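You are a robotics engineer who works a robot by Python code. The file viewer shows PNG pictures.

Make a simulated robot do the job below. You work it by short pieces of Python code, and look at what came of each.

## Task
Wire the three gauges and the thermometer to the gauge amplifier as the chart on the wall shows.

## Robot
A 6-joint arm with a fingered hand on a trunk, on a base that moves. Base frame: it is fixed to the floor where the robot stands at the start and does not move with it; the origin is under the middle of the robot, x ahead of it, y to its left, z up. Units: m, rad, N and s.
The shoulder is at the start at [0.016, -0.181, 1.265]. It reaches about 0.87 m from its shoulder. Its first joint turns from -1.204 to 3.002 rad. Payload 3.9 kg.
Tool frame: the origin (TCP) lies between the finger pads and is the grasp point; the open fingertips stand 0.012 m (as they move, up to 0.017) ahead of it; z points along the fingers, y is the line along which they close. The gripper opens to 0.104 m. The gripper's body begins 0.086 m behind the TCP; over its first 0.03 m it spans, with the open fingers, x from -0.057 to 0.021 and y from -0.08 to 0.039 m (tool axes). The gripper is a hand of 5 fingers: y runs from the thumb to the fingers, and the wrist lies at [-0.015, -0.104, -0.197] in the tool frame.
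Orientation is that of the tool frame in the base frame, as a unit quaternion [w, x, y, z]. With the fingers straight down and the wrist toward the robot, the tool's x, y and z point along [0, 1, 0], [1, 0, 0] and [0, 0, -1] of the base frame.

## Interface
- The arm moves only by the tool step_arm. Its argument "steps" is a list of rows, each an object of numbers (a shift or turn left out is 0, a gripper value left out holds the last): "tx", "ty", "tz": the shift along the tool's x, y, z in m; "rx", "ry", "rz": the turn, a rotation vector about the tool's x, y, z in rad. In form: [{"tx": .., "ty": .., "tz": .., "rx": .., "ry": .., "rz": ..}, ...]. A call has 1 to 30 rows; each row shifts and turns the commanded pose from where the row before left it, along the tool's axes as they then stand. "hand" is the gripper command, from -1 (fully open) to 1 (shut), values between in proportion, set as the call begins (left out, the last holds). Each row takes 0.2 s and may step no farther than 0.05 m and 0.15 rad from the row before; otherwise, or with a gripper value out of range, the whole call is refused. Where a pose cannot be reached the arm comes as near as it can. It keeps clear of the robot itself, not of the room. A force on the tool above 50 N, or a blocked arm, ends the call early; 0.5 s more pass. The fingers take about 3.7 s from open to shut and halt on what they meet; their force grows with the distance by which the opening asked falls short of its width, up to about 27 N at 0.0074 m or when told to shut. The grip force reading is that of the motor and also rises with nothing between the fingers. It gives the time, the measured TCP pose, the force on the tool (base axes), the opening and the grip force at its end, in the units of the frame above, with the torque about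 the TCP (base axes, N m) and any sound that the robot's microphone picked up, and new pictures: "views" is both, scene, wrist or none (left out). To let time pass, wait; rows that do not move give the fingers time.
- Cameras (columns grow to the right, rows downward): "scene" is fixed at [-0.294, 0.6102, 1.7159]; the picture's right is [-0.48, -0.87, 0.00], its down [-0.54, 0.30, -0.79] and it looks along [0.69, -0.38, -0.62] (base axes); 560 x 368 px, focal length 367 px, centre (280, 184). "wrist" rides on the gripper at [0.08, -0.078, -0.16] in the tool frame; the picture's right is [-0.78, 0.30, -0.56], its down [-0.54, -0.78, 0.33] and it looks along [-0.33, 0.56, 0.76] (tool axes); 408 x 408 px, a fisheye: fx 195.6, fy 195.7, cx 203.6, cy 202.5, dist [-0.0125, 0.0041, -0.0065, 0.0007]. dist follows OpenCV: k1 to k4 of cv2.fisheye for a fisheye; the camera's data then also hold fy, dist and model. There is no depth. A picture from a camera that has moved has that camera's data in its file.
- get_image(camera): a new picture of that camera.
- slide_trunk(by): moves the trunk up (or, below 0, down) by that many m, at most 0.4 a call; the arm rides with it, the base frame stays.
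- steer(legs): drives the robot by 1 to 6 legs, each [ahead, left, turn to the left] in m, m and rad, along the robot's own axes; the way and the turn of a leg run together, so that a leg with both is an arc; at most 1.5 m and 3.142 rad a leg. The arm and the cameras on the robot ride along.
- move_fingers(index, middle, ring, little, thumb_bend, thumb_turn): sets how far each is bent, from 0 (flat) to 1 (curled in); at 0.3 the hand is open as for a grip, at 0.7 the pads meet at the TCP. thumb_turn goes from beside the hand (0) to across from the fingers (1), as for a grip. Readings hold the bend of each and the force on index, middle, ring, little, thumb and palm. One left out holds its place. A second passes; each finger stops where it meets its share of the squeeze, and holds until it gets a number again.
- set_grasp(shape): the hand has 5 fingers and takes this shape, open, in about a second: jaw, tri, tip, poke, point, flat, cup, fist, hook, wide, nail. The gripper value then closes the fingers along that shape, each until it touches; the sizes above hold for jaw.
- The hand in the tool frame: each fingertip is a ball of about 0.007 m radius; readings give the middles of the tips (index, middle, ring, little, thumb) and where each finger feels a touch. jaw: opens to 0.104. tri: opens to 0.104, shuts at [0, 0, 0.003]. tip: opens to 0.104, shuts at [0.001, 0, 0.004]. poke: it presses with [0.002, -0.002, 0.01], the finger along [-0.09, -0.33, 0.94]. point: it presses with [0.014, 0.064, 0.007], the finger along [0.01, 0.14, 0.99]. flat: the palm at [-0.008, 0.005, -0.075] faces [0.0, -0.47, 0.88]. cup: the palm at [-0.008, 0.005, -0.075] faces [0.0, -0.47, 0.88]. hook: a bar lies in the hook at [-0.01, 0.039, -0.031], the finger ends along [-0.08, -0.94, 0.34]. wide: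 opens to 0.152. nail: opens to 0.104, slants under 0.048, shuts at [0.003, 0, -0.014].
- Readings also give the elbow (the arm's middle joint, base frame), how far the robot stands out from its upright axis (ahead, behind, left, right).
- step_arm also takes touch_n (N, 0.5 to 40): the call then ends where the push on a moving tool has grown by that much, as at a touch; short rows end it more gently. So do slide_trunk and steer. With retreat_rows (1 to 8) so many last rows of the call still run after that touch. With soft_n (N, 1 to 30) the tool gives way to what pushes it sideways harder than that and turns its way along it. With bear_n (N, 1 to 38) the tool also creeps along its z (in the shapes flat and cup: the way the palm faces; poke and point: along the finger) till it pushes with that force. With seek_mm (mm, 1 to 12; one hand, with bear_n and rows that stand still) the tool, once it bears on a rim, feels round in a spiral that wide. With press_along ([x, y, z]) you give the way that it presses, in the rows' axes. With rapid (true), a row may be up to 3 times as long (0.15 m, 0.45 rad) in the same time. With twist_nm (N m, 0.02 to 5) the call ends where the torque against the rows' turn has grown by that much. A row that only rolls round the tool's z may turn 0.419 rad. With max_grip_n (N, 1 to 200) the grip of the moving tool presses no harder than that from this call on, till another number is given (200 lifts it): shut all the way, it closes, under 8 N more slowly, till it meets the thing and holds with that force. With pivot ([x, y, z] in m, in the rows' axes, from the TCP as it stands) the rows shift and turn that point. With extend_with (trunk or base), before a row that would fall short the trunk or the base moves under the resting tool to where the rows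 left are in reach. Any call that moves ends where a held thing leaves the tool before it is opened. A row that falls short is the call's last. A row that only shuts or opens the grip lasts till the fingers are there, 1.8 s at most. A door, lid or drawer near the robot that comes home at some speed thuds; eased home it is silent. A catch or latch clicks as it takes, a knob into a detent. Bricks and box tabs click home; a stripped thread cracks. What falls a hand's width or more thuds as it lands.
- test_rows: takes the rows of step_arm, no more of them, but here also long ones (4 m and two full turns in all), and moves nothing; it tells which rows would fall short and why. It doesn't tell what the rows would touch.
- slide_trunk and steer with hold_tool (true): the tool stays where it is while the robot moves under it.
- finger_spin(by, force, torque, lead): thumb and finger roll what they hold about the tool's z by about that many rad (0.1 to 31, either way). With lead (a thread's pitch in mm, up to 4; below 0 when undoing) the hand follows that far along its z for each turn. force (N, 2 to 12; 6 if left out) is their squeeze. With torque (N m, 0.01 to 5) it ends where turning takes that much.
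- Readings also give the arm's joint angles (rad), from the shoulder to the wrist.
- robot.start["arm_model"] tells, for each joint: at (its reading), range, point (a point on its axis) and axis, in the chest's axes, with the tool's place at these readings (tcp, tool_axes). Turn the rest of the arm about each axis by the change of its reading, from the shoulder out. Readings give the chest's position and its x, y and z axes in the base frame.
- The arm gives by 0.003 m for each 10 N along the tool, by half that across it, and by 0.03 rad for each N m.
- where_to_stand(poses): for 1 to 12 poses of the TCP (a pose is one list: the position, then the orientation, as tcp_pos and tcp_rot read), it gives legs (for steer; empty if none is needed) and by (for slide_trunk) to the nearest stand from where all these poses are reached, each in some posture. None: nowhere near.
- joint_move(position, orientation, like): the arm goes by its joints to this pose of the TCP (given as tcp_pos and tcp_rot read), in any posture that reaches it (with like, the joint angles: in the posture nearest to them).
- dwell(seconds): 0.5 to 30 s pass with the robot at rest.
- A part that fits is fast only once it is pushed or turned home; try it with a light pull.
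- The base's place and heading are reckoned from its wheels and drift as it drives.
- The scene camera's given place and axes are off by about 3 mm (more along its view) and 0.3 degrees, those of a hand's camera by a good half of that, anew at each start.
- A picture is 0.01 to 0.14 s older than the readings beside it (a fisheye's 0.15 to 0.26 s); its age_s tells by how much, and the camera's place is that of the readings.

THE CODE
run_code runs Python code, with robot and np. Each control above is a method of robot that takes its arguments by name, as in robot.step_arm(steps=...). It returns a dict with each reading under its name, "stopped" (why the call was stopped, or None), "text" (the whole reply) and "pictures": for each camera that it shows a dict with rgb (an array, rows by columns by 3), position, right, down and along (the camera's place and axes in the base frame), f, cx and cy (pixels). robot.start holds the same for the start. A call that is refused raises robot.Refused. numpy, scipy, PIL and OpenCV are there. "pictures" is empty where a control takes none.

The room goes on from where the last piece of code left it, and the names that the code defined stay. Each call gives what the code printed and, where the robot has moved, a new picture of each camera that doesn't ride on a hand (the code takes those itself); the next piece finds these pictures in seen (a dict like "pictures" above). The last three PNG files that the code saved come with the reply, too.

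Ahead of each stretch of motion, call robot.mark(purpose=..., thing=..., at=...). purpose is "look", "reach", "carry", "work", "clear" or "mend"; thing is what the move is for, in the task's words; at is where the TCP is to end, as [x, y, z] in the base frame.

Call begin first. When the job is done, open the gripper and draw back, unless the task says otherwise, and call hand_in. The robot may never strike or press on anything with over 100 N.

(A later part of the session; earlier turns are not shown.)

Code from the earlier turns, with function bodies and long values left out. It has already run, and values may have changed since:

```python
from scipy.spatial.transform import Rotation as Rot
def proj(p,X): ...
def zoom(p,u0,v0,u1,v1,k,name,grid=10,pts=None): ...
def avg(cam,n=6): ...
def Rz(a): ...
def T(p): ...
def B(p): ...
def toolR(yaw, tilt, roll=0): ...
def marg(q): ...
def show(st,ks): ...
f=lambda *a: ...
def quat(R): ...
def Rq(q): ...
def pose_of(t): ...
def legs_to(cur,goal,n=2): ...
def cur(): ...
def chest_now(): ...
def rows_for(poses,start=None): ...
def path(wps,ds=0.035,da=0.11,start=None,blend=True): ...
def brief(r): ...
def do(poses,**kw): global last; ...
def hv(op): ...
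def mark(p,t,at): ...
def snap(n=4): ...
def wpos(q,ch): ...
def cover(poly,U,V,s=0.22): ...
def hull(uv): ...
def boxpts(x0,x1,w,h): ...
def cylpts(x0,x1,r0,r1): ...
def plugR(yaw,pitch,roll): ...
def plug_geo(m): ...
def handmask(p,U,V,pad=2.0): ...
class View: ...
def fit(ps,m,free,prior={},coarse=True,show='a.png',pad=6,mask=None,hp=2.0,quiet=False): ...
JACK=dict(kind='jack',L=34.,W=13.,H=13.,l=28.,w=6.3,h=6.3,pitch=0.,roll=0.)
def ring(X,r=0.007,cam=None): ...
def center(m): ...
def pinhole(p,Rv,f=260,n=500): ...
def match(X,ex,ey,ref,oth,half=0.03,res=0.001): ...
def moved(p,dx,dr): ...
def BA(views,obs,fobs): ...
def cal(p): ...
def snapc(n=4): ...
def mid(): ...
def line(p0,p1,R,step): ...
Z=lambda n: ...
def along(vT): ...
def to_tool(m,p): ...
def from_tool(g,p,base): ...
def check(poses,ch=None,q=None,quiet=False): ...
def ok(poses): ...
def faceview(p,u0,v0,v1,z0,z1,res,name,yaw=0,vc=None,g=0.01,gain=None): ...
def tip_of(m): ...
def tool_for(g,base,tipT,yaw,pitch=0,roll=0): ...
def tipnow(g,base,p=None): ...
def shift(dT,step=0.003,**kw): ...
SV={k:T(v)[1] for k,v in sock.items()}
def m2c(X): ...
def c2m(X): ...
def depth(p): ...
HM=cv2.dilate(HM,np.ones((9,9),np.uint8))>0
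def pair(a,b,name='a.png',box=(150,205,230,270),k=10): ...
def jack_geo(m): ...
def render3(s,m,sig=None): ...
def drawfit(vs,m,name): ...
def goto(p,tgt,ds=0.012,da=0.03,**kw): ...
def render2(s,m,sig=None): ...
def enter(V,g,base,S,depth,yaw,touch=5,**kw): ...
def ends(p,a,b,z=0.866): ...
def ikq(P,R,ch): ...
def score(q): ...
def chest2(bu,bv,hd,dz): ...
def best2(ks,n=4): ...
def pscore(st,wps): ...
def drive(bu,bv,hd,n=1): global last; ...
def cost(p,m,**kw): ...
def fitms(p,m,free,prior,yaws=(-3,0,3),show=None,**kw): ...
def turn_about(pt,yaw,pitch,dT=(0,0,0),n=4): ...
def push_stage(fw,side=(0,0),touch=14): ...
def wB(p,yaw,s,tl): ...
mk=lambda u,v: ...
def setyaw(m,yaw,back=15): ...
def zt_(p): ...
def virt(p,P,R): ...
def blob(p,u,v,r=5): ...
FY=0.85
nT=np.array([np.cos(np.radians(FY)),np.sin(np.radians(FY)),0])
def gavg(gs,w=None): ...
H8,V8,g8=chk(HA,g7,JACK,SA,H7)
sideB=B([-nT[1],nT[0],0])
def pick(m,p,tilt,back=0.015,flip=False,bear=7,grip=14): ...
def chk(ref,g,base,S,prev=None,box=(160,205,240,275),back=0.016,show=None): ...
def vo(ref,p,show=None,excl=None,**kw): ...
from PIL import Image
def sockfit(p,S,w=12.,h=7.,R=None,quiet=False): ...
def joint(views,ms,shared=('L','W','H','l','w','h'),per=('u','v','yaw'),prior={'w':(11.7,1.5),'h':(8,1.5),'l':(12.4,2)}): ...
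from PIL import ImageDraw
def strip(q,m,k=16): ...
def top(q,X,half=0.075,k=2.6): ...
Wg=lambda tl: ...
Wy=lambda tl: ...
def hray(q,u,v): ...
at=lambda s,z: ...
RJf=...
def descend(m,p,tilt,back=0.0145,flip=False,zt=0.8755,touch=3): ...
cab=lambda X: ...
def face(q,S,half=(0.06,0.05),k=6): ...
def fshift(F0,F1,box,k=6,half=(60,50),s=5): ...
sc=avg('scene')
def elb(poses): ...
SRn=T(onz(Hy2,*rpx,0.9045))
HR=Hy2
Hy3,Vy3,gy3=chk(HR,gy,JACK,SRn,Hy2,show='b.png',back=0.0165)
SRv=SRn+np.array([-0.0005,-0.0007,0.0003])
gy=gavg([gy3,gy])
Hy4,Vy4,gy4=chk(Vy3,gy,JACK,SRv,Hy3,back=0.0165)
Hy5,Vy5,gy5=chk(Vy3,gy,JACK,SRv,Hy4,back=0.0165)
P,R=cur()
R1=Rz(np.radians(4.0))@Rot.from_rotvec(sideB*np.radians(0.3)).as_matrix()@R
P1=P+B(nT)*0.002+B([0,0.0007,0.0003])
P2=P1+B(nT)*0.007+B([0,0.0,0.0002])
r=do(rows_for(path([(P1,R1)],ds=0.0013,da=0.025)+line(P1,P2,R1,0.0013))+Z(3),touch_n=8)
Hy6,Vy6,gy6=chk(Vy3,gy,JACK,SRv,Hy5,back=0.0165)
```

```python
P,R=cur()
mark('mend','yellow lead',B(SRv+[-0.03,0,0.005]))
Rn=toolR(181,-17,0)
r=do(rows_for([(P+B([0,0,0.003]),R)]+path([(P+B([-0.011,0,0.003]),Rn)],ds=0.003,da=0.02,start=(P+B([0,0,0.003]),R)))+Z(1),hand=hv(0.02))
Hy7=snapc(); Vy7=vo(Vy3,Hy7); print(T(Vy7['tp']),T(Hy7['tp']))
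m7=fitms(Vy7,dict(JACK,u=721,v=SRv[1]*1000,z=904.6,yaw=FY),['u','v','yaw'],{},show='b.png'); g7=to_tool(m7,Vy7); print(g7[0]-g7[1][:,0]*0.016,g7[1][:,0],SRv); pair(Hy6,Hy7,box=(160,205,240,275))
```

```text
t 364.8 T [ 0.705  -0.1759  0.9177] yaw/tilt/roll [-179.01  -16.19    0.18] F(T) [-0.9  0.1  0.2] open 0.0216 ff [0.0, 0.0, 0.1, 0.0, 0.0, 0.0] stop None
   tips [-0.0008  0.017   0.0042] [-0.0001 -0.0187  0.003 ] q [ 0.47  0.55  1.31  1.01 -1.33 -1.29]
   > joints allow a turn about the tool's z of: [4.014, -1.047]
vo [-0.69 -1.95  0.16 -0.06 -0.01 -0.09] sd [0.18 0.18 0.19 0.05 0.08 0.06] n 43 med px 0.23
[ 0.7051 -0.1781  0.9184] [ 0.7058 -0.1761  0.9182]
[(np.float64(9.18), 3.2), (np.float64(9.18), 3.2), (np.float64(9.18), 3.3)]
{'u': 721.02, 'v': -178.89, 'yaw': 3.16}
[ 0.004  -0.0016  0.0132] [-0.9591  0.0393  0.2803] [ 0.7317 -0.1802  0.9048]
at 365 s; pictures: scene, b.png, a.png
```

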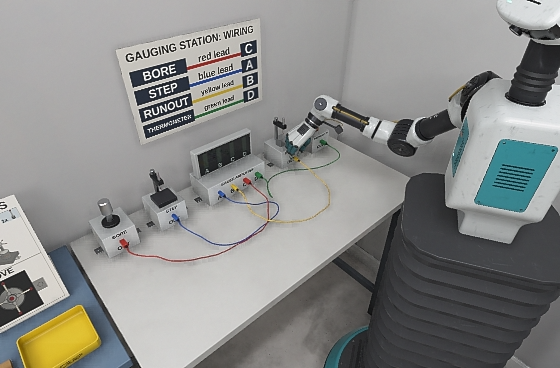

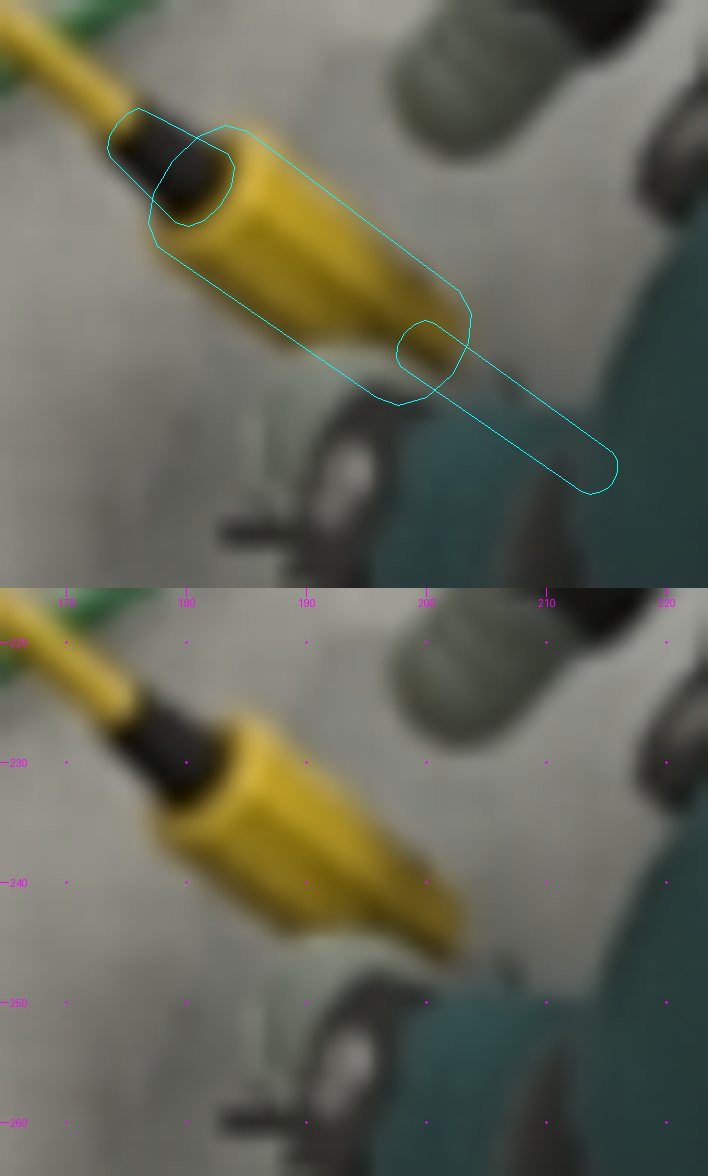

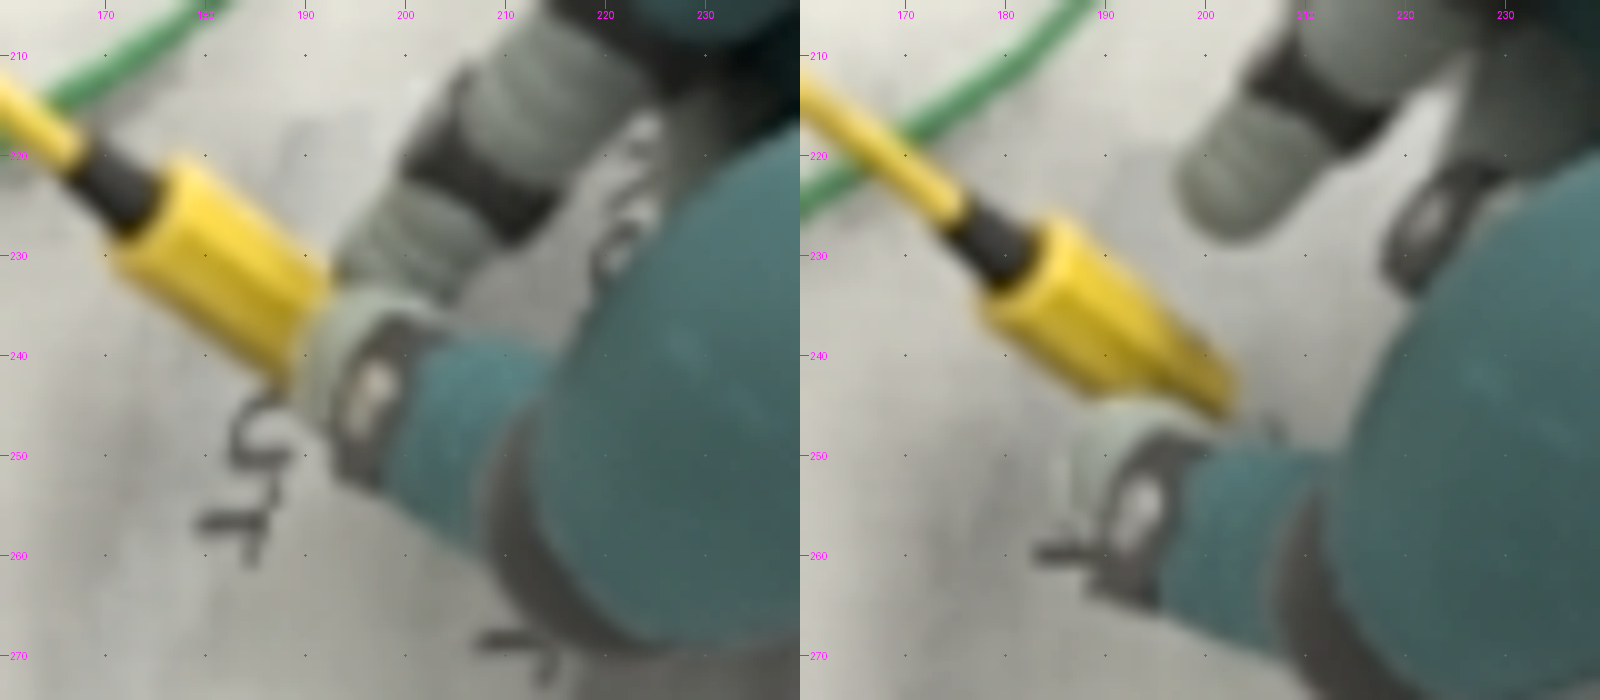

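```python
Rn=toolR(181.5,-18.5,0); R7,o7,*_=plug_geo(m7); c7=o7-R7[:,0]*0.016
Pn=c7-Rn@[0.0003,-0.0001,0.0050]; print(T(Pn))
goto(Vy7,(Pn,Rn),ds=0.003,da=0.02,touch_n=4)
Hy8=snapc(); Vy8=vo(Vy3,Hy8); print(T(Vy8['tp']),T(Hy8['tp']))
m8=fitms(Vy8,m7,['u','v','yaw'],{}); g8y=to_tool(m8,Vy8); print(g8y[0]-g8y[1][:,0]*0.016,g8y[1][:,0]); pair(H8,Hy8,box=(160,205,240,275))
```

```text
[ 0.7037 -0.1797  0.9094]
t 366.5 T [ 0.7042 -0.1763  0.9083] yaw/tilt/roll [-178.42  -19.03   -0.09] F(T) [-0.  -0.6  0.5] open 0.0216 ff [0.0, 0.0, 0.1, 0.0, 0.1, 0.0] stop None
   tips [-0.0008  0.017   0.0042] [-0.0001 -0.0187  0.003 ] q [ 0.42  0.56  1.34  1.02 -1.27 -1.33]
   > joints allow a turn about the tool's z of: [4.189, -1.222]
vo [-1.49 -3.02 -0.18 -0.1   0.02  0.05] sd [0.2  0.18 0.19 0.05 0.08 0.06] n 42 med px 0.33
[ 0.7034 -0.1796  0.9087] [ 0.7049 -0.1766  0.9089]
[(np.float64(8.37), 2.7), (np.float64(8.37), 2.8), (np.float64(8.37), 2.8)]
{'u': 720.24, 'v': -179.49, 'yaw': 2.67}
[ 0.0006 -0.0006  0.0042] [-0.9454  0.018   0.3253]
at 366 s; pictures: scene, a.png
```

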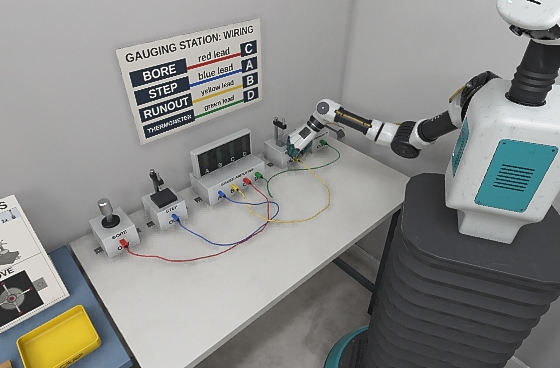

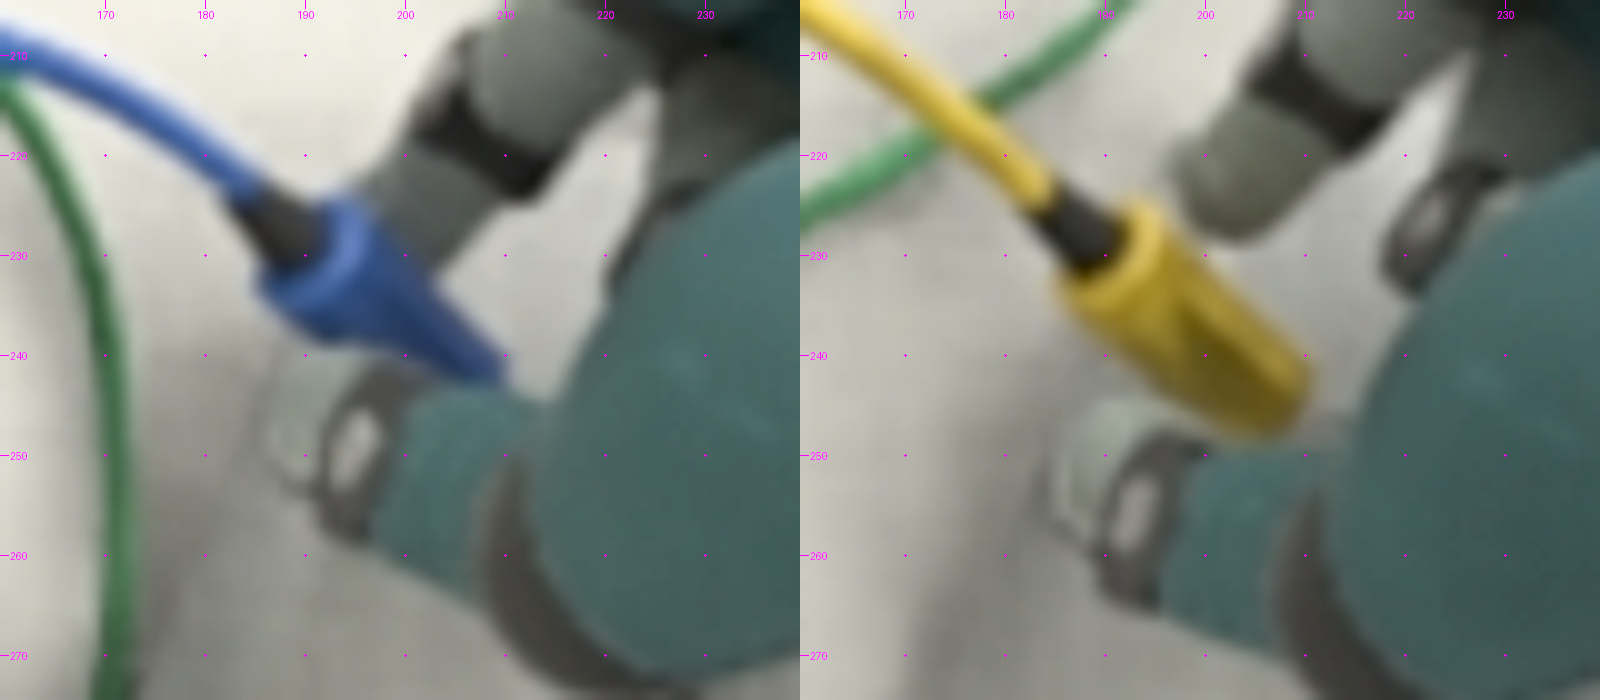

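```python
r=do(Z(6),hand=1.0,max_grip_n=20); print(np.round(T(r.get('mean force',r['force'])),1))
Hy9,Vy9,gy9=chk(Vy3,g8y,JACK,SRv,Hy8)
```

```text
t 369.0 T [ 0.7042 -0.1776  0.9078] yaw/tilt/roll [-178.42  -19.03   -0.09] F(T) [ 1.9 -0.7  0.6] open 0.0095 ff [17.6, 0.0, 0.0, 0.0, 18.5, 0.1] stop None
   tips [0.0007 0.01   0.0043] [ 0.0001 -0.0123  0.0024] q [ 0.42  0.56  1.33  1.02 -1.28 -1.33]
   > mean force: [0.34, -0.01, 0.2]
   > touch: [[0.0006, 0.0056, 0.0031], -, -, -, [-0.0002, -0.0072, 0.0029]]
   > joints allow a turn about the tool's z of: [4.189, -1.222]
[ 0.3 -0.1  0.2]
vo [-1.18 -2.58 -0.06 -0.06 -0.   -0.02] sd [0.2  0.18 0.18 0.05 0.08 0.06] n 44 med px 0.32
[(np.float64(7.83), 3.6), (np.float64(7.83), 3.6), (np.float64(7.83), 3.7)]
{'u': 720.35, 'v': -179.16, 'yaw': 3.61}
in tool [ 0.001  -0.0004  0.004 ] [-0.945   0.0359  0.3251]
tip-S old g: vo [19.4  1.9 -0.3] read [20.6  4.5 -0.2] | new g [18.9  3.  -0.3] front-S [-11.4   1.1  -0.3]
at 369 s; pictures: scene, a.png
```

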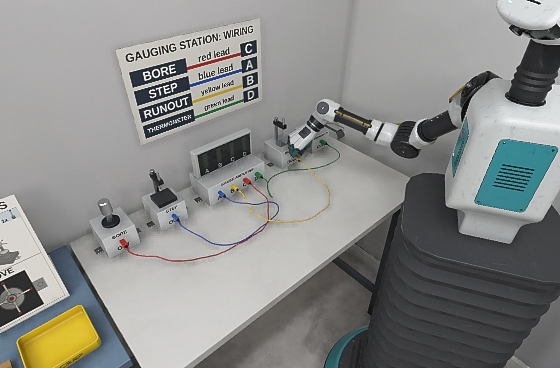

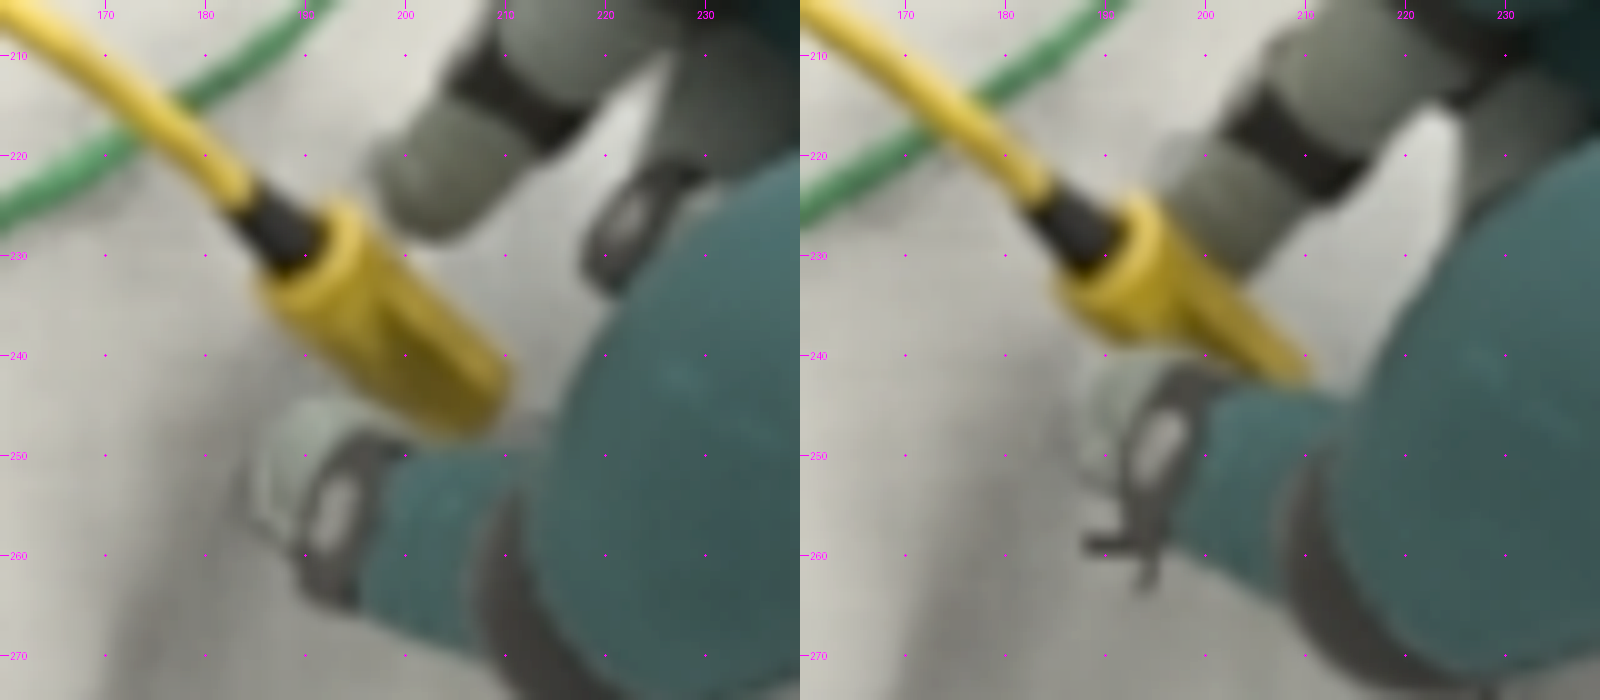

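```python
P,R=cur()
mark('work','yellow lead',P+B(nT)*0.012)
R1=Rot.from_rotvec(sideB*np.radians(0.8)).as_matrix()@R
P1=P+B(nT)*0.0055+B([0,0.0,0.0017]); P2=P1+B(nT)*0.0155+B([0,0.0,0.0007])
r=do(rows_for(path([(P1,R1)],ds=0.0013)+line(P1,P2,R1,0.0013))+Z(3),touch_n=16,max_grip_n=22)
print(np.round(T(r.get('mean force',r['force'])),1),np.round(T(r['wrist_torque']),3))
Hy10,Vy10,gy10=chk(Vy3,gy9,JACK,SRv,Hy9)
```

```text
t 373.6 T [ 0.7186 -0.1764  0.9094] yaw/tilt/roll [-178.38  -17.55   -0.38] F(T) [-11.6  -1.3  -0.4] open 0.0089 ff [19.9, 0.0, 0.1, 0.1, 19.6, 0.0] stop None
   tips [0.0007 0.01   0.0043] [ 0.0016 -0.0124  0.0034] q [ 0.52  0.54  1.2   1.01 -1.31 -1.38]
   > mean force: [-10.32, -2.82, -0.87]
   > touch: [[0.0012, 0.006, 0.0036], -, -, -, [0.0027, -0.0068, 0.004]]
   > joints allow a turn about the tool's z of: [3.665, -0.698]
   > heard: snap
[-10.7  -0.5  -0.9] [-0.035  0.028  0.03 ]
vo [-1.32 -2.58  0.45 -0.14  0.06 -0.05] sd [0.19 0.18 0.19 0.05 0.09 0.06] n 41 med px 0.30
[(np.float64(7.49), 5.4), (np.float64(7.49), 5.5), (np.float64(7.49), 5.5)]
{'u': 730.39, 'v': -177.92, 'yaw': 5.43}
in tool [0.0041 0.     0.0031] [-0.9435  0.0661  0.3247]
tip-S old g: vo [32.1  3.5  0.3] read [33.5  6.1 -0.1] | new g [28.8  5.2  0.3] front-S [-1.3  2.3  1.1]
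at 374 s; pictures: scene, a.png
```

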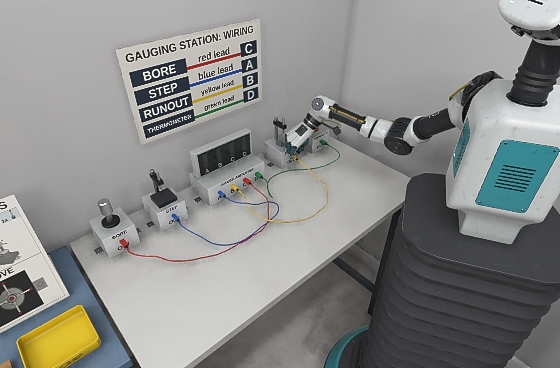

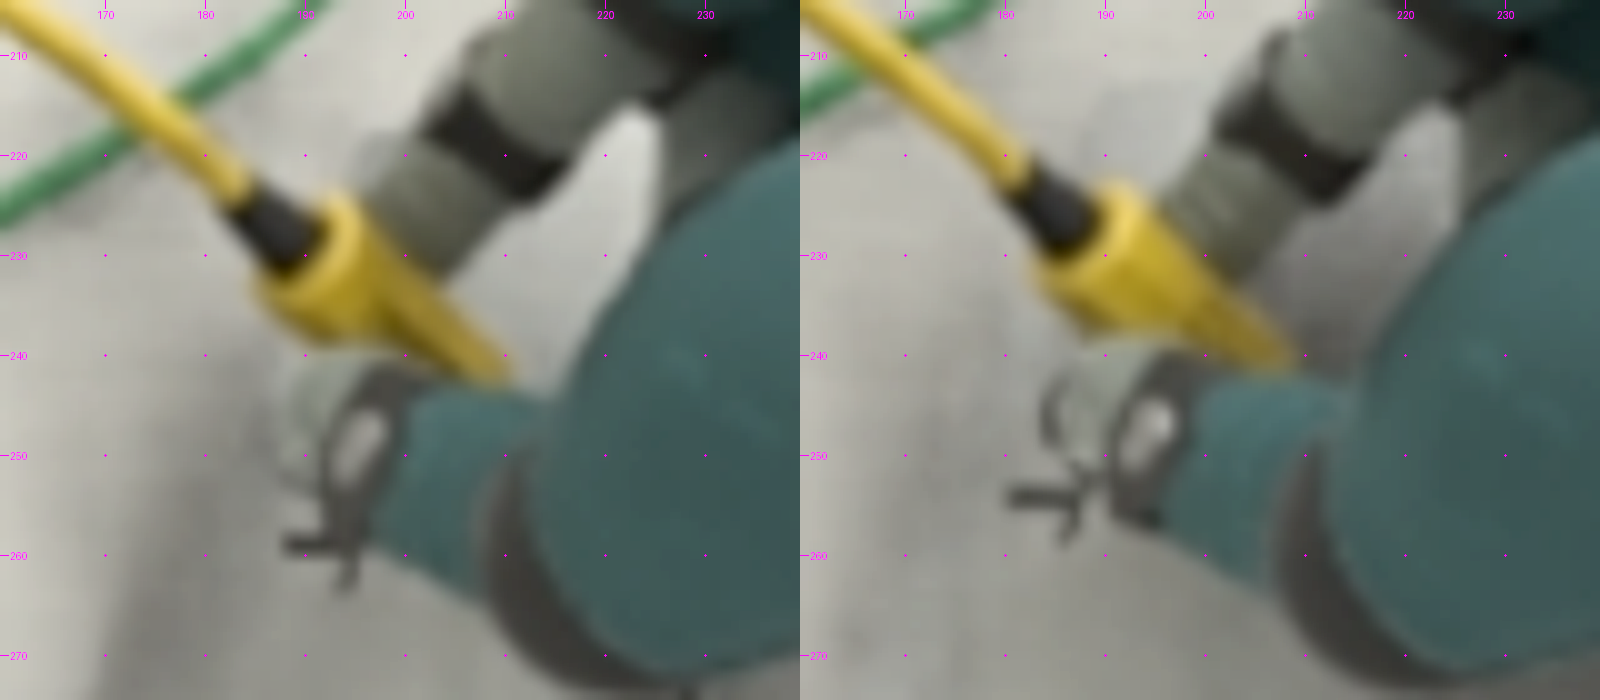

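```python
F=push_stage(0.003,(0,0.0002),touch=7)
Hy11,Vy11,gy11=chk(Vy3,gy9,JACK,SRv)
P,R=cur(); bk=0.00058*(-F[0]+1.5)
R1=Rot.from_rotvec(sideB*np.radians(-0.5)).as_matrix()@R
r=do(rows_for(path([(P-B(nT)*bk+B([0,0.0,-0.002]),R1)],ds=0.003))+Z(3))
print(np.round(T(r.get('mean force',r['force'])),1))
Hy12,Vy12,gy12=chk(Vy3,gy9,JACK,SRv,Hy11)
```

```text
t 375.0 T [ 0.7195 -0.1763  0.9103] yaw/tilt/roll [-178.25  -17.31   -0.27] F(T) [-15.2  -0.3  -1.1] open 0.0094 ff [21.5, 0.0, 0.0, 0.0, 21.4, 0.0] stop None
   tips [0.0022 0.0096 0.0034] [ 0.003  -0.0119  0.0037] q [ 0.53  0.53  1.18  1.01 -1.31 -1.39]
   > mean force: [-14.89, -3.92, -0.48]
   > touch: [[0.0029, 0.0058, 0.0044], -, -, -, [0.0033, -0.0072, 0.004]]
   > joints allow a turn about the tool's z of: [3.665, -0.698]
   F [-15.4  -0.6  -0.5] tq [0.01 0.07 0.01]
vo [-1.11 -2.75  0.1  -0.02  0.01 -0.02] sd [0.19 0.18 0.19 0.05 0.09 0.06] n 40 med px 0.31
[(np.float64(7.56), 5.2), (np.float64(7.56), 5.2), (np.float64(7.56), 5.5)]
{'u': 730.49, 'v': -178.23, 'yaw': 5.2}
in tool [ 0.0052 -0.0005  0.0027] [-0.9439  0.0586  0.3249]
tip-S old g: vo [33.4  3.9  0.4] read [34.5  6.7  0.3] | new g [29.   4.7  0.4] front-S [-1.2  2.   1.3]
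t 376.9 T [ 0.7166 -0.1771  0.911 ] yaw/tilt/roll [-178.35  -18.35   -0.28] F(T) [ 0.2 -2.2 -0.9] open 0.0085 ff [18.8, 0.1, 0.0, 0.0, 19.7, 0.1] stop None
   tips [0.0024 0.01   0.0045] [ 0.     -0.0121  0.0028] q [ 0.49  0.54  1.25  1.02 -1.29 -1.36]
   > mean force: [-0.79, -1.98, -0.33]
   > touch: [[0.0023, 0.0058, 0.0037], -, -, -, [0.0004, -0.0069, 0.0039]]
   > joints allow a turn about the tool's z of: [3.84, -0.873]
[-1.2 -1.8 -0.3]
vo [-0.79 -3.1  -0.91 -0.07  0.07 -0.11] sd [0.2  0.19 0.2  0.05 0.09 0.06] n 39 med px 0.24
[(np.float64(7.85), 5.3), (np.float64(7.85), 5.2), (np.float64(7.85), 5.3)]
{'u': 730.98, 'v': -178.46, 'yaw': 5.28}
in tool [ 0.0023 -0.0002  0.0036] [-0.9436  0.0643  0.3248]
tip-S old g: vo [30.9  3.1  0.6] read [31.7  6.3  1.6] | new g [29.4  4.5  0.6] front-S [-0.7  1.8  1. ]
at 377 s; pictures: scene, a.png
```

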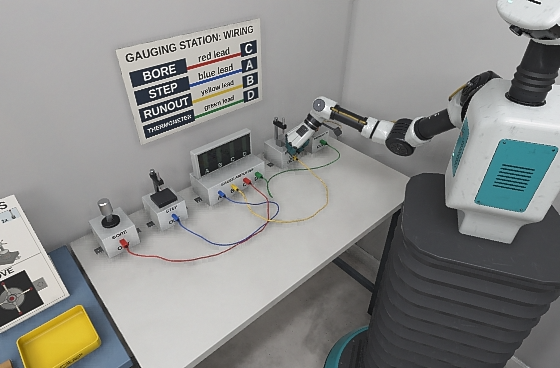

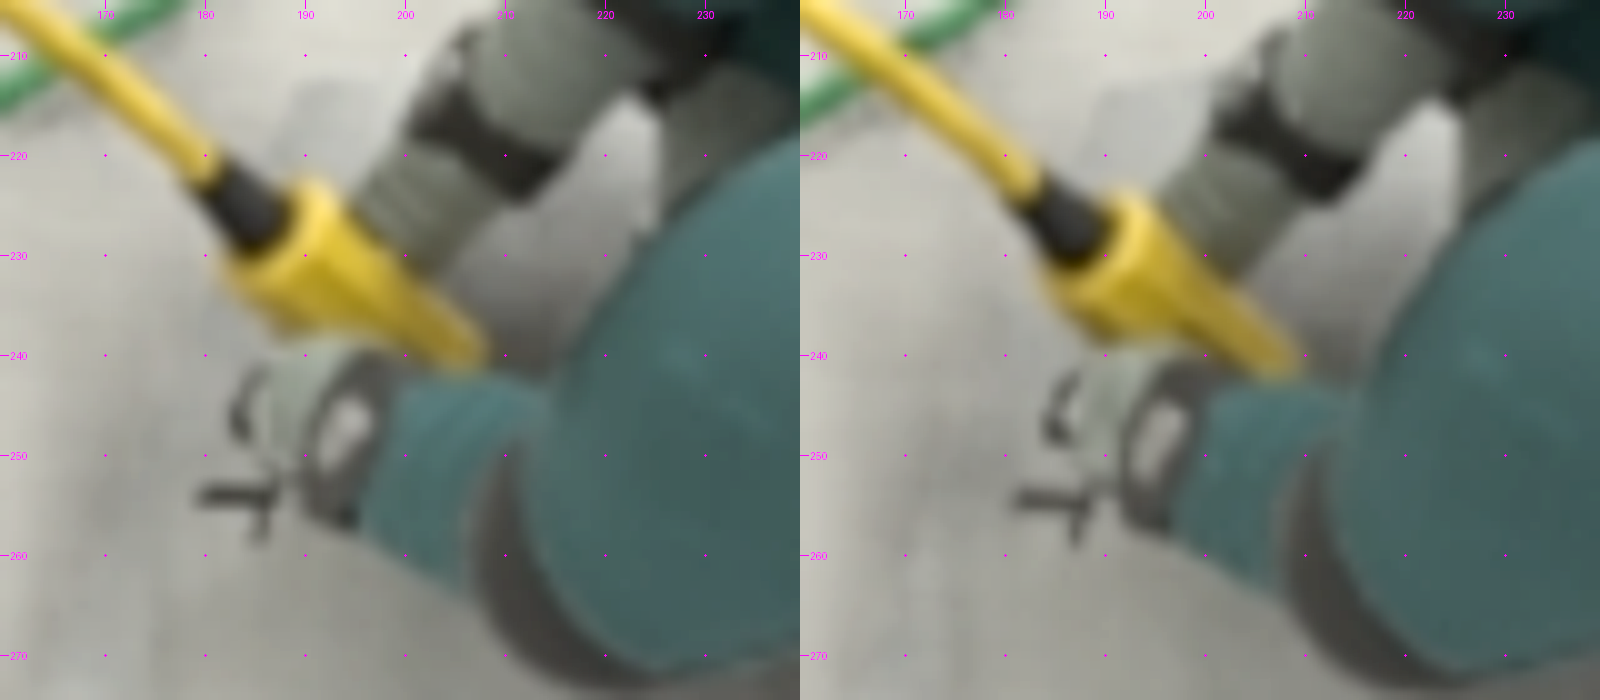

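```python
P,R=cur()
r=do(rows_for([(P-B(nT)*0.0015+B([0,-0.0006,-0.0003]),R)])+Z(2)); print(np.round(T(r.get('mean force',r['force'])),1))
Hy13,Vy13,gy13=chk(Vy3,gy9,JACK,SRv)
mark('clear','yellow lead',B([0.55,-0.14,0.99]))
r=do(Z(4),hand=hv(0.029))
P,R=cur()
r=do(rows_for(path([(P+B([-0.004,0,0.016]),R),(P+B([-0.03,0.02,0.042]),R)],ds=0.009)))
Hy14=snapc(); Vy14=vo(HR,Hy14)
fit([Vy14],dict(JACK,u=SRn[0]*1000,v=SRn[1]*1000,z=SRn[2]*1000,yaw=FY),['u','v','yaw'],coarse=False,show=None); print(SRn)
zoom(Hy14,140,210,280,320,8,'b.png',grid=0)
wps=[(B([0.63,-0.14,0.975]),toolR(150,-17,0)),(B([0.56,-0.13,0.995]),toolR(100,-15,0))]
ps_=path(wps,ds=0.025,da=0.11); ok(ps_); elb(ps_)
```

```text
t 377.6 T [ 0.717  -0.1767  0.9094] yaw/tilt/roll [-178.61  -18.37   -0.43] F(T) [ 2.8 -2.3  0. ] open 0.0084 ff [18.7, 0.0, 0.1, 0.0, 19.5, 0.1] stop None
   tips [0.0008 0.0096 0.0035] [-0.0002 -0.012   0.0016] q [ 0.48  0.55  1.26  1.02 -1.29 -1.36]
   > mean force: [2.83, -1.46, 0.07]
   > touch: [[0.002, 0.0061, 0.0039], -, -, -, [-0.0001, -0.0067, 0.0041]]
   > joints allow a turn about the tool's z of: [3.84, -0.873]
[ 2.4 -2.   0.1]
vo [-1.44 -2.71 -0.58 -0.06 -0.    0.01] sd [0.2  0.19 0.2  0.05 0.09 0.06] n 38 med px 0.27
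[(np.float64(7.9), 5.4), (np.float64(7.9), 5.5), (np.float64(7.9), 5.6)]
{'u': 730.84, 'v': -178.39, 'yaw': 5.43}
in tool [ 0.0018 -0.0002  0.0038] [-0.9434  0.0676  0.3247]
tip-S old g: vo [30.3  3.1  0.2] read [31.7  5.8  0.8] | new g [29.3  4.7  0.2] front-S [-0.9  1.8  0.5]
t 379.2 T [ 0.715  -0.1763  0.9092] yaw/tilt/roll [-178.47  -18.24   -0.31] F(T) [-0.7  0.8 -0.7] open 0.0311 ff [0.0, 0.0, 0.0, 0.0, 0.0, 0.0] stop None
   tips [0.0012 0.0215 0.0044] [-0.0005 -0.0218  0.0031] q [ 0.48  0.55  1.25  1.02 -1.29 -1.36]
   > mean force: [0.91, -0.23, 0.08]
   > joints allow a turn about the tool's z of: [3.84, -0.873]
t 381.3 T [ 0.6835 -0.1585  0.9523] yaw/tilt/roll [-178.47  -18.24   -0.31] F(T) [-0.1 -0.2 -0.4] open 0.0311 ff [0.1, 0.0, 0.1, 0.1, 0.0, 0.0] stop None
   tips [0.0012 0.0215 0.0044] [-0.0005 -0.0218  0.0031] q [ 0.39  0.57  1.53  1.   -1.36 -1.17]
   > joints allow a turn about the tool's z of: [4.189, -1.745]
vo [ 0.74 -3.28 -1.96 -0.13  0.03 -0.09] sd [0.28 0.34 0.24 0.06 0.11 0.07] n 26 med px 0.30
{'u': '732.58±0.29', 'v': '-178.16±0.43', 'yaw': '2.30±0.89'} rms 8.3
[ 0.7322 -0.1795  0.9045]
err 0.0000 min [ 0.18 -0.09  1.56 -0.5  -1.6  -1.11] max [ 0.36  0.58  2.    0.99 -1.3   0.1 ] end [ 0.21 -0.09  1.97 -0.5  -1.6   0.1 ] step 0.15
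every row is in reach
elbow v min -0.354 z min 1.018
at 381 s; pictures: scene, b.png
```

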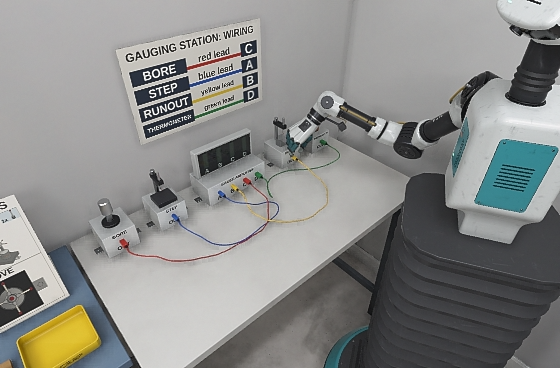

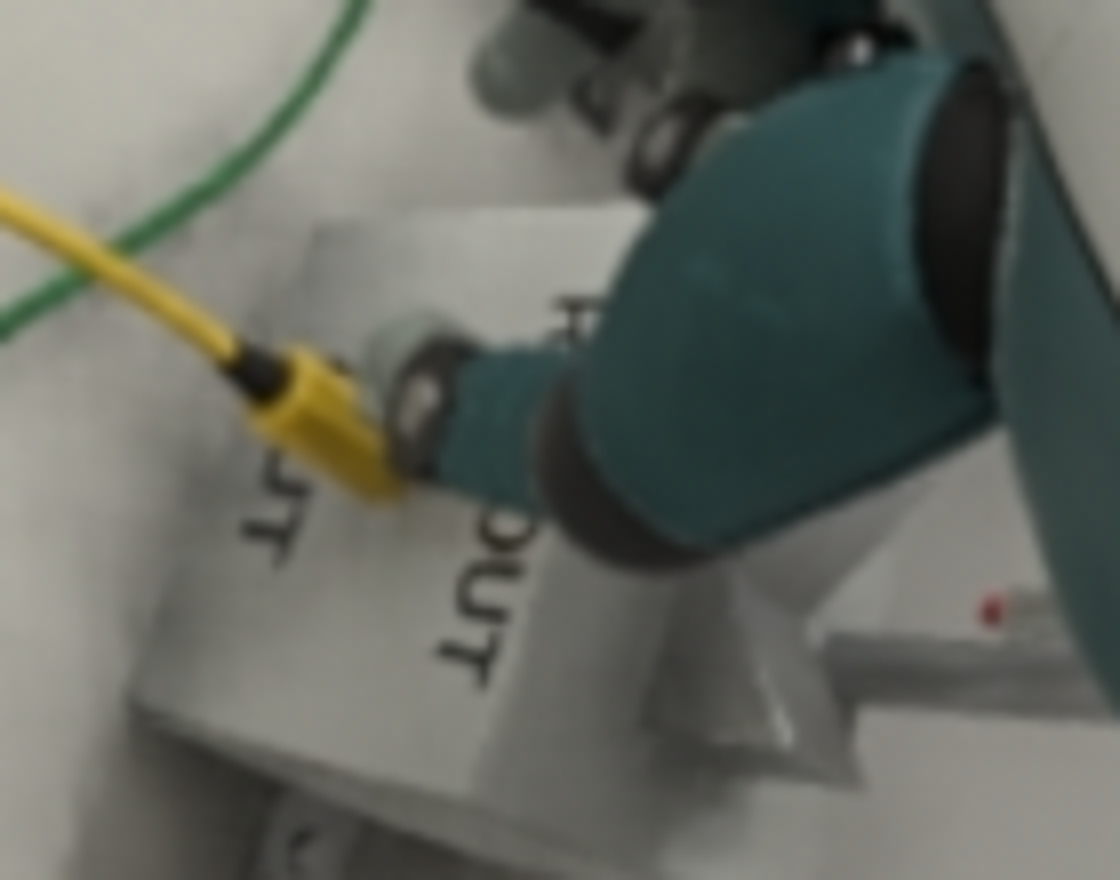

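```python
SK={k:m2c([0.7336,SV[k],0.9045]) for k in SV}
best=None
for v_ in (-0.16,-0.13,-0.10):
  for yw_ in (150,165,181):
    Pq,Rq=B([0.61,v_,1.03]),toolR(yw_,-18,0); uv=proj(virt(Hy14,Pq,Rq),np.array([B(s) for s in SK.values()])).round().astype(int).clip(0,407); n=(~HM[uv[:,1],uv[:,0]]).sum(); print(v_,yw_,n)
    if best is None or n>best[0] or (n==best[0] and v_==best[3]): best=(n,Pq,Rq,v_)
ps_=path([best[1:3]],ds=0.014,da=0.08)
if ok(ps_):
    mark('clear','yellow lead',best[1]); r=do(ps_,hand=-1.0)
Hf=snapc(); zoom(Hf,0,0,408,408,3,'a.png',grid=0)
sc=avg('scene'); zoom(sc,70,100,360,275,5,'b.png',grid=0)
```

```text
-0.16 150 7
-0.16 165 7
-0.16 181 6
-0.13 150 7
-0.13 165 8
-0.13 181 6
-0.1 150 8
-0.1 165 7
-0.1 181 5
Traceback (most recent call last):
  File "code176", line 7, in <module>
    ps_=path([best[1:3]],ds=0.014,da=0.08)
  File "code12", line 19, in path
    pts=[cur() if start is None else start]+list(wps); dense=[]
         ~~~^^
  File "code12", line 9, in cur
    def cur(): return np.array(last['tcp_pos']),Rq(last['tcp_rot'])
                                                ~~^^^^^^^^^^^^^^^^^
TypeError: 'numpy.ndarray' object is not callable
at 381 s; pictures: none, as the robot has not moved
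```

```python
def Rq(q): return Rot.from_quat([q[1],q[2],q[3],q[0]]).as_matrix()
print(np.abs(cur()[1]-Hy14['tR']).max()); assert np.abs(cur()[1]-Hy14['tR']).max()<0.03
ps_=path([best[1:3]],ds=0.012,da=0.08)
if ok(ps_):
    mark('clear','yellow lead',best[1]); r=do(ps_,hand=-1.0)
Hf=snapc(); zoom(Hf,0,0,408,408,3,'a.png',grid=0)
sc=avg('scene'); zoom(sc,70,10,360,275,5,'b.png',grid=0)
```

```text
0.0010645056863767821
err 0.0001 min [ 0.23  0.54  1.55  0.72 -1.49 -1.15] max [ 0.37  0.59  2.04  1.01 -1.35 -0.57] end [ 0.23  0.54  2.04  0.72 -1.49 -0.57] step 0.07
every row is in reach
t 384.7 T [ 0.6117 -0.1289  1.0292] yaw/tilt/roll [165.41 -18.3    0.01] F(T) [ 0.9 -0.3  0.4] open 0.0971 ff [0.0, 0.0, 0.0, 0.0, 0.0, 0.1] stop None
   tips [-0.0008  0.0578  0.0012] [ 0.0004 -0.0603  0.0004] q [ 0.25  0.51  2.04  0.7  -1.51 -0.59]
   > joints allow a turn about the tool's z of: [2.793, -0.873]
at 389 s; pictures: scene, a.png, b.png
```

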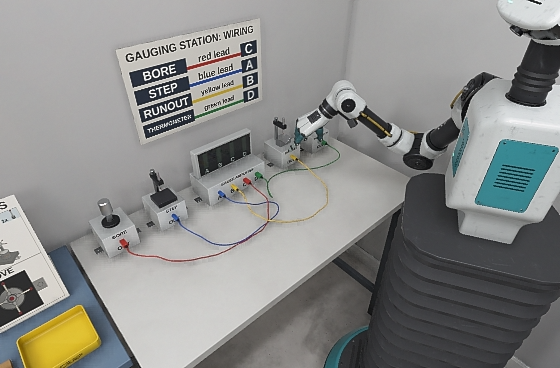

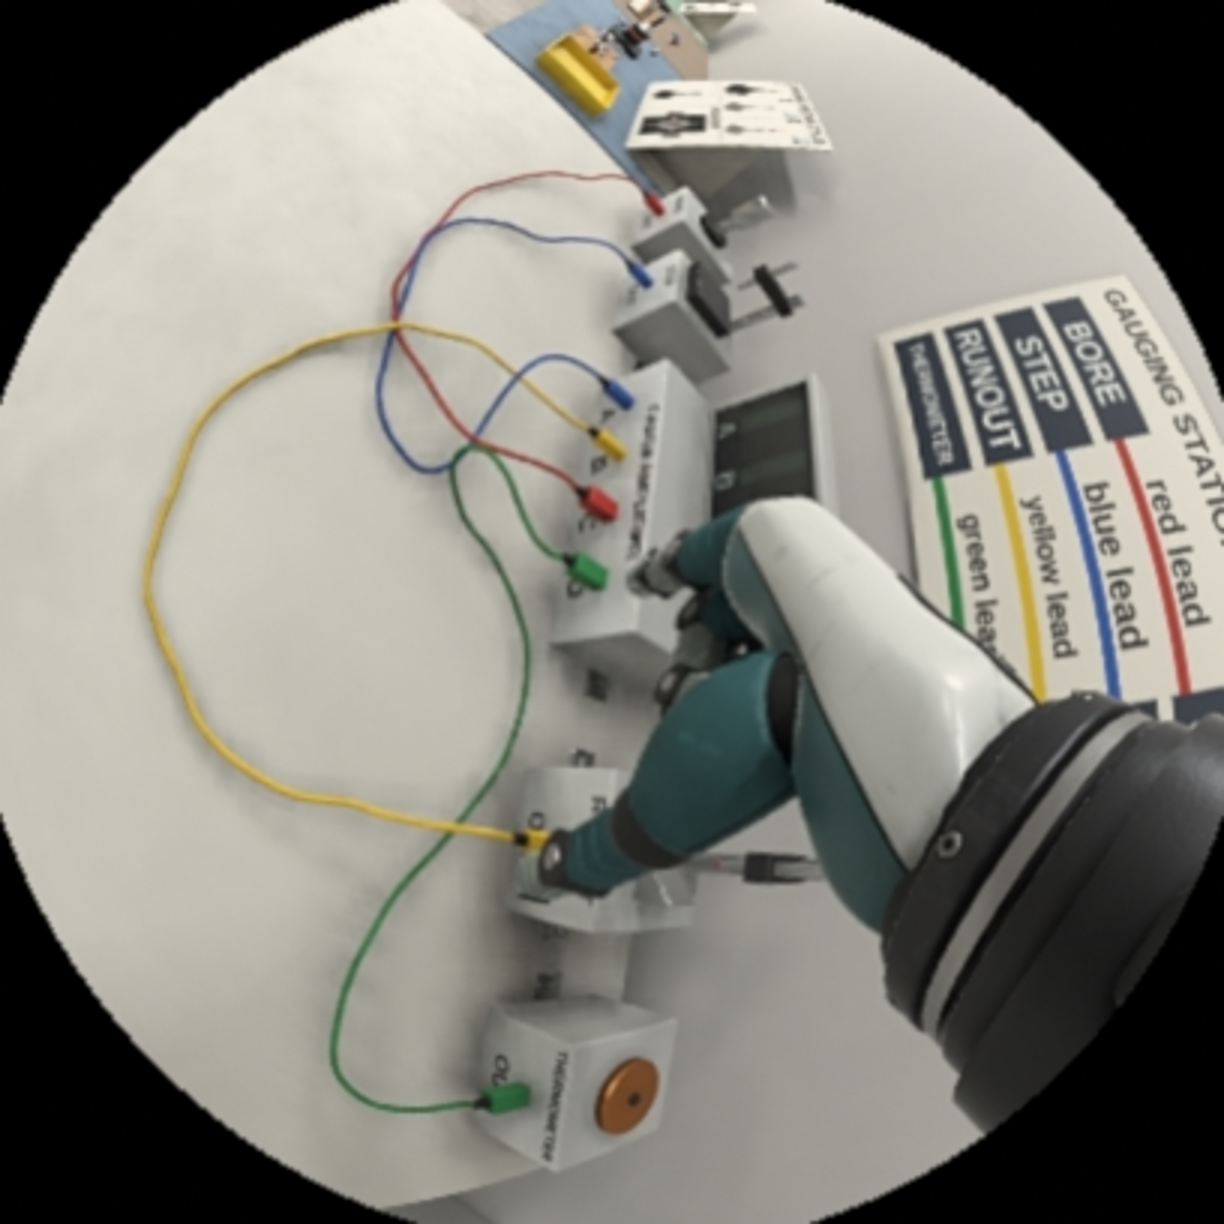

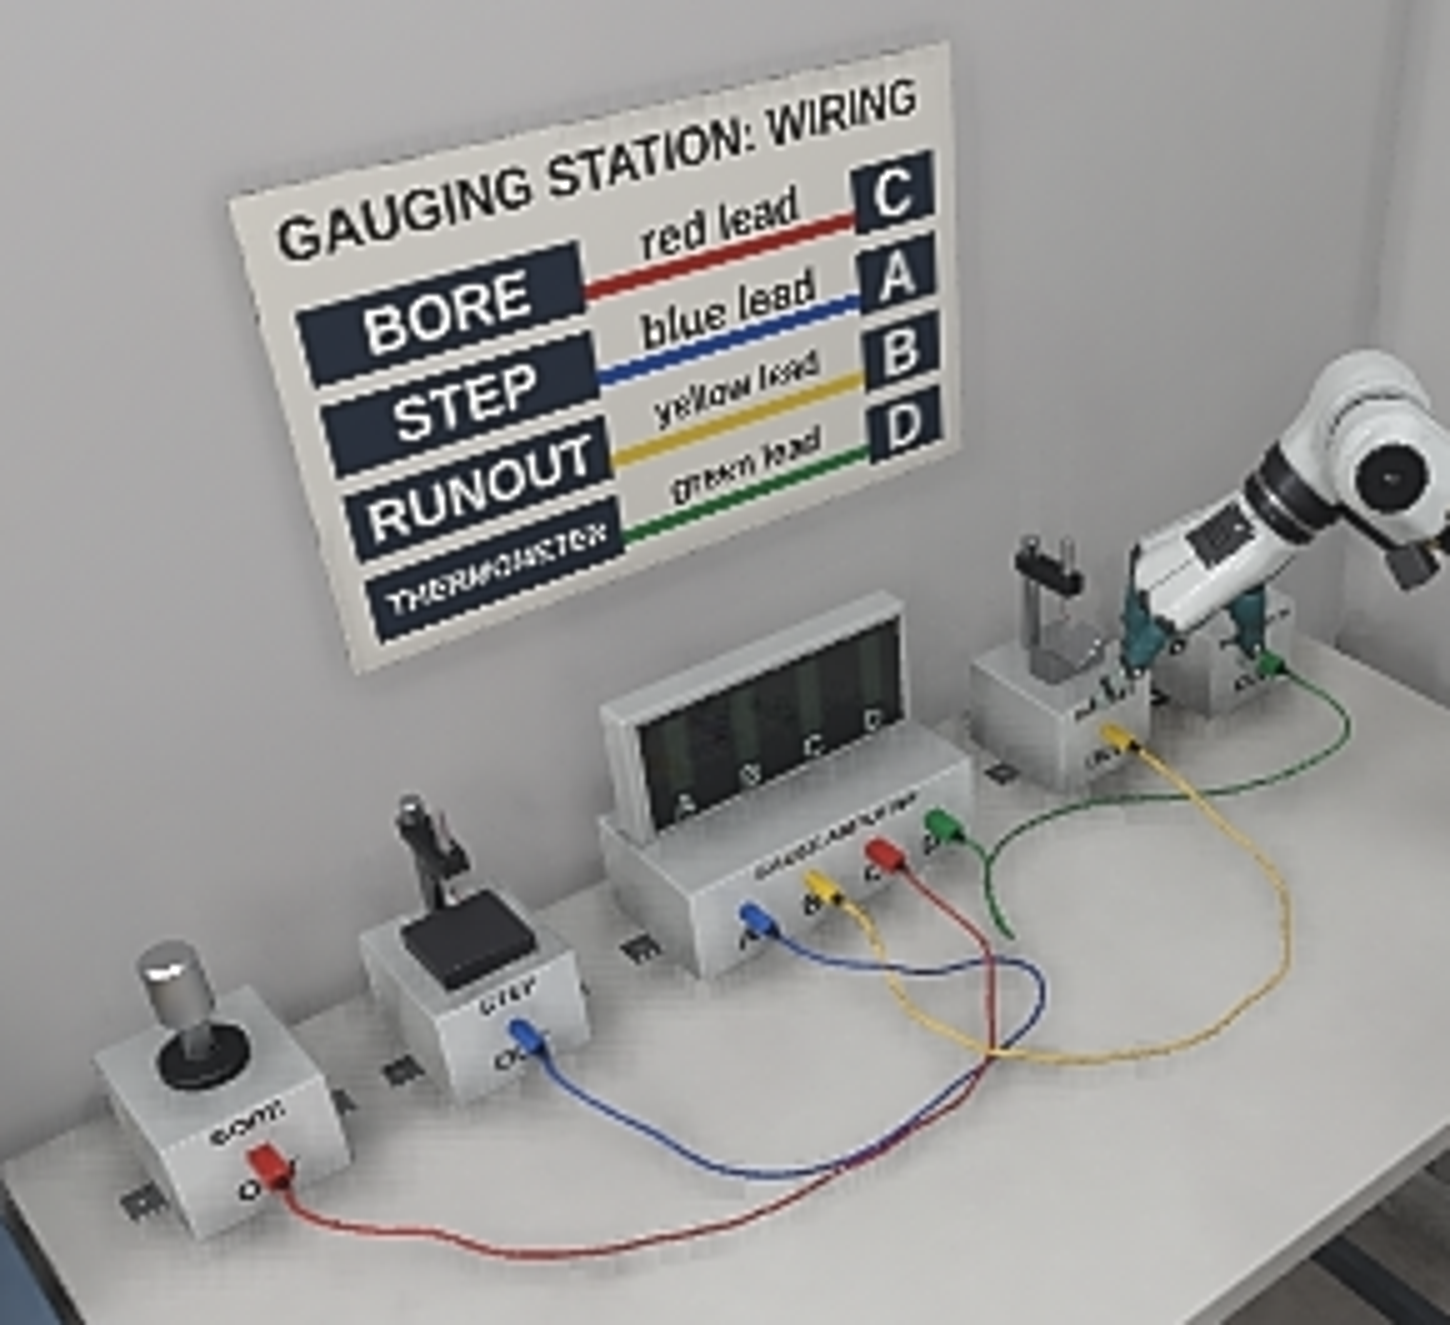

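```python
ims=[]
for k in SV:
    base=JACK if k in('STEP','A','B','RUNOUT') else RJf; S=SK[k]*1000; out=[]
    for q in (Hf,Vy14):
        try:
            m_=fit([q],dict(base,u=S[0],v=S[1],z=S[2],yaw=FY),['u','v'],coarse=False,show=None,quiet=True); out.append(round(m_['u']-S[0],1))
        except Exception as e: out.append(None)
    print(k,out)
    q=Vy14 if k=='RUNOUT' else Hf; X=B(SK[k]-[0.015,0,0]); c=proj(q,X); w=int(0.04/np.linalg.norm(X-q['position'])*195*1.15)
    a=Image.fromarray((q['f32']*1.2).clip(0,255).astype(np.uint8)).crop((int(c[0])-w,int(c[1])-w,int(c[0])+w,int(c[1])+w)).resize((380,380),Image.BICUBIC); ImageDraw.Draw(a).text((5,5),k,fill='red'); ims.append(a)
im=Image.new('RGB',(1520,760)); [im.paste(a,(380*(i%4),380*(i//4))) for i,a in enumerate(ims)]; im.save('a.png')
```

```text
BORE [np.float64(4.8), np.float64(3.1)]
STEP [np.float64(-0.8), np.float64(-0.9)]
A [np.float64(0.7), np.float64(1.0)]
B [np.float64(1.3), np.float64(-0.2)]
C [np.float64(1.5), np.float64(0.4)]
D [np.float64(1.8), np.float64(0.6)]
RUNOUT [np.float64(3.7), np.float64(0.4)]
THERM [np.float64(2.0), np.float64(-0.1)]
at 389 s; pictures: a.png
```

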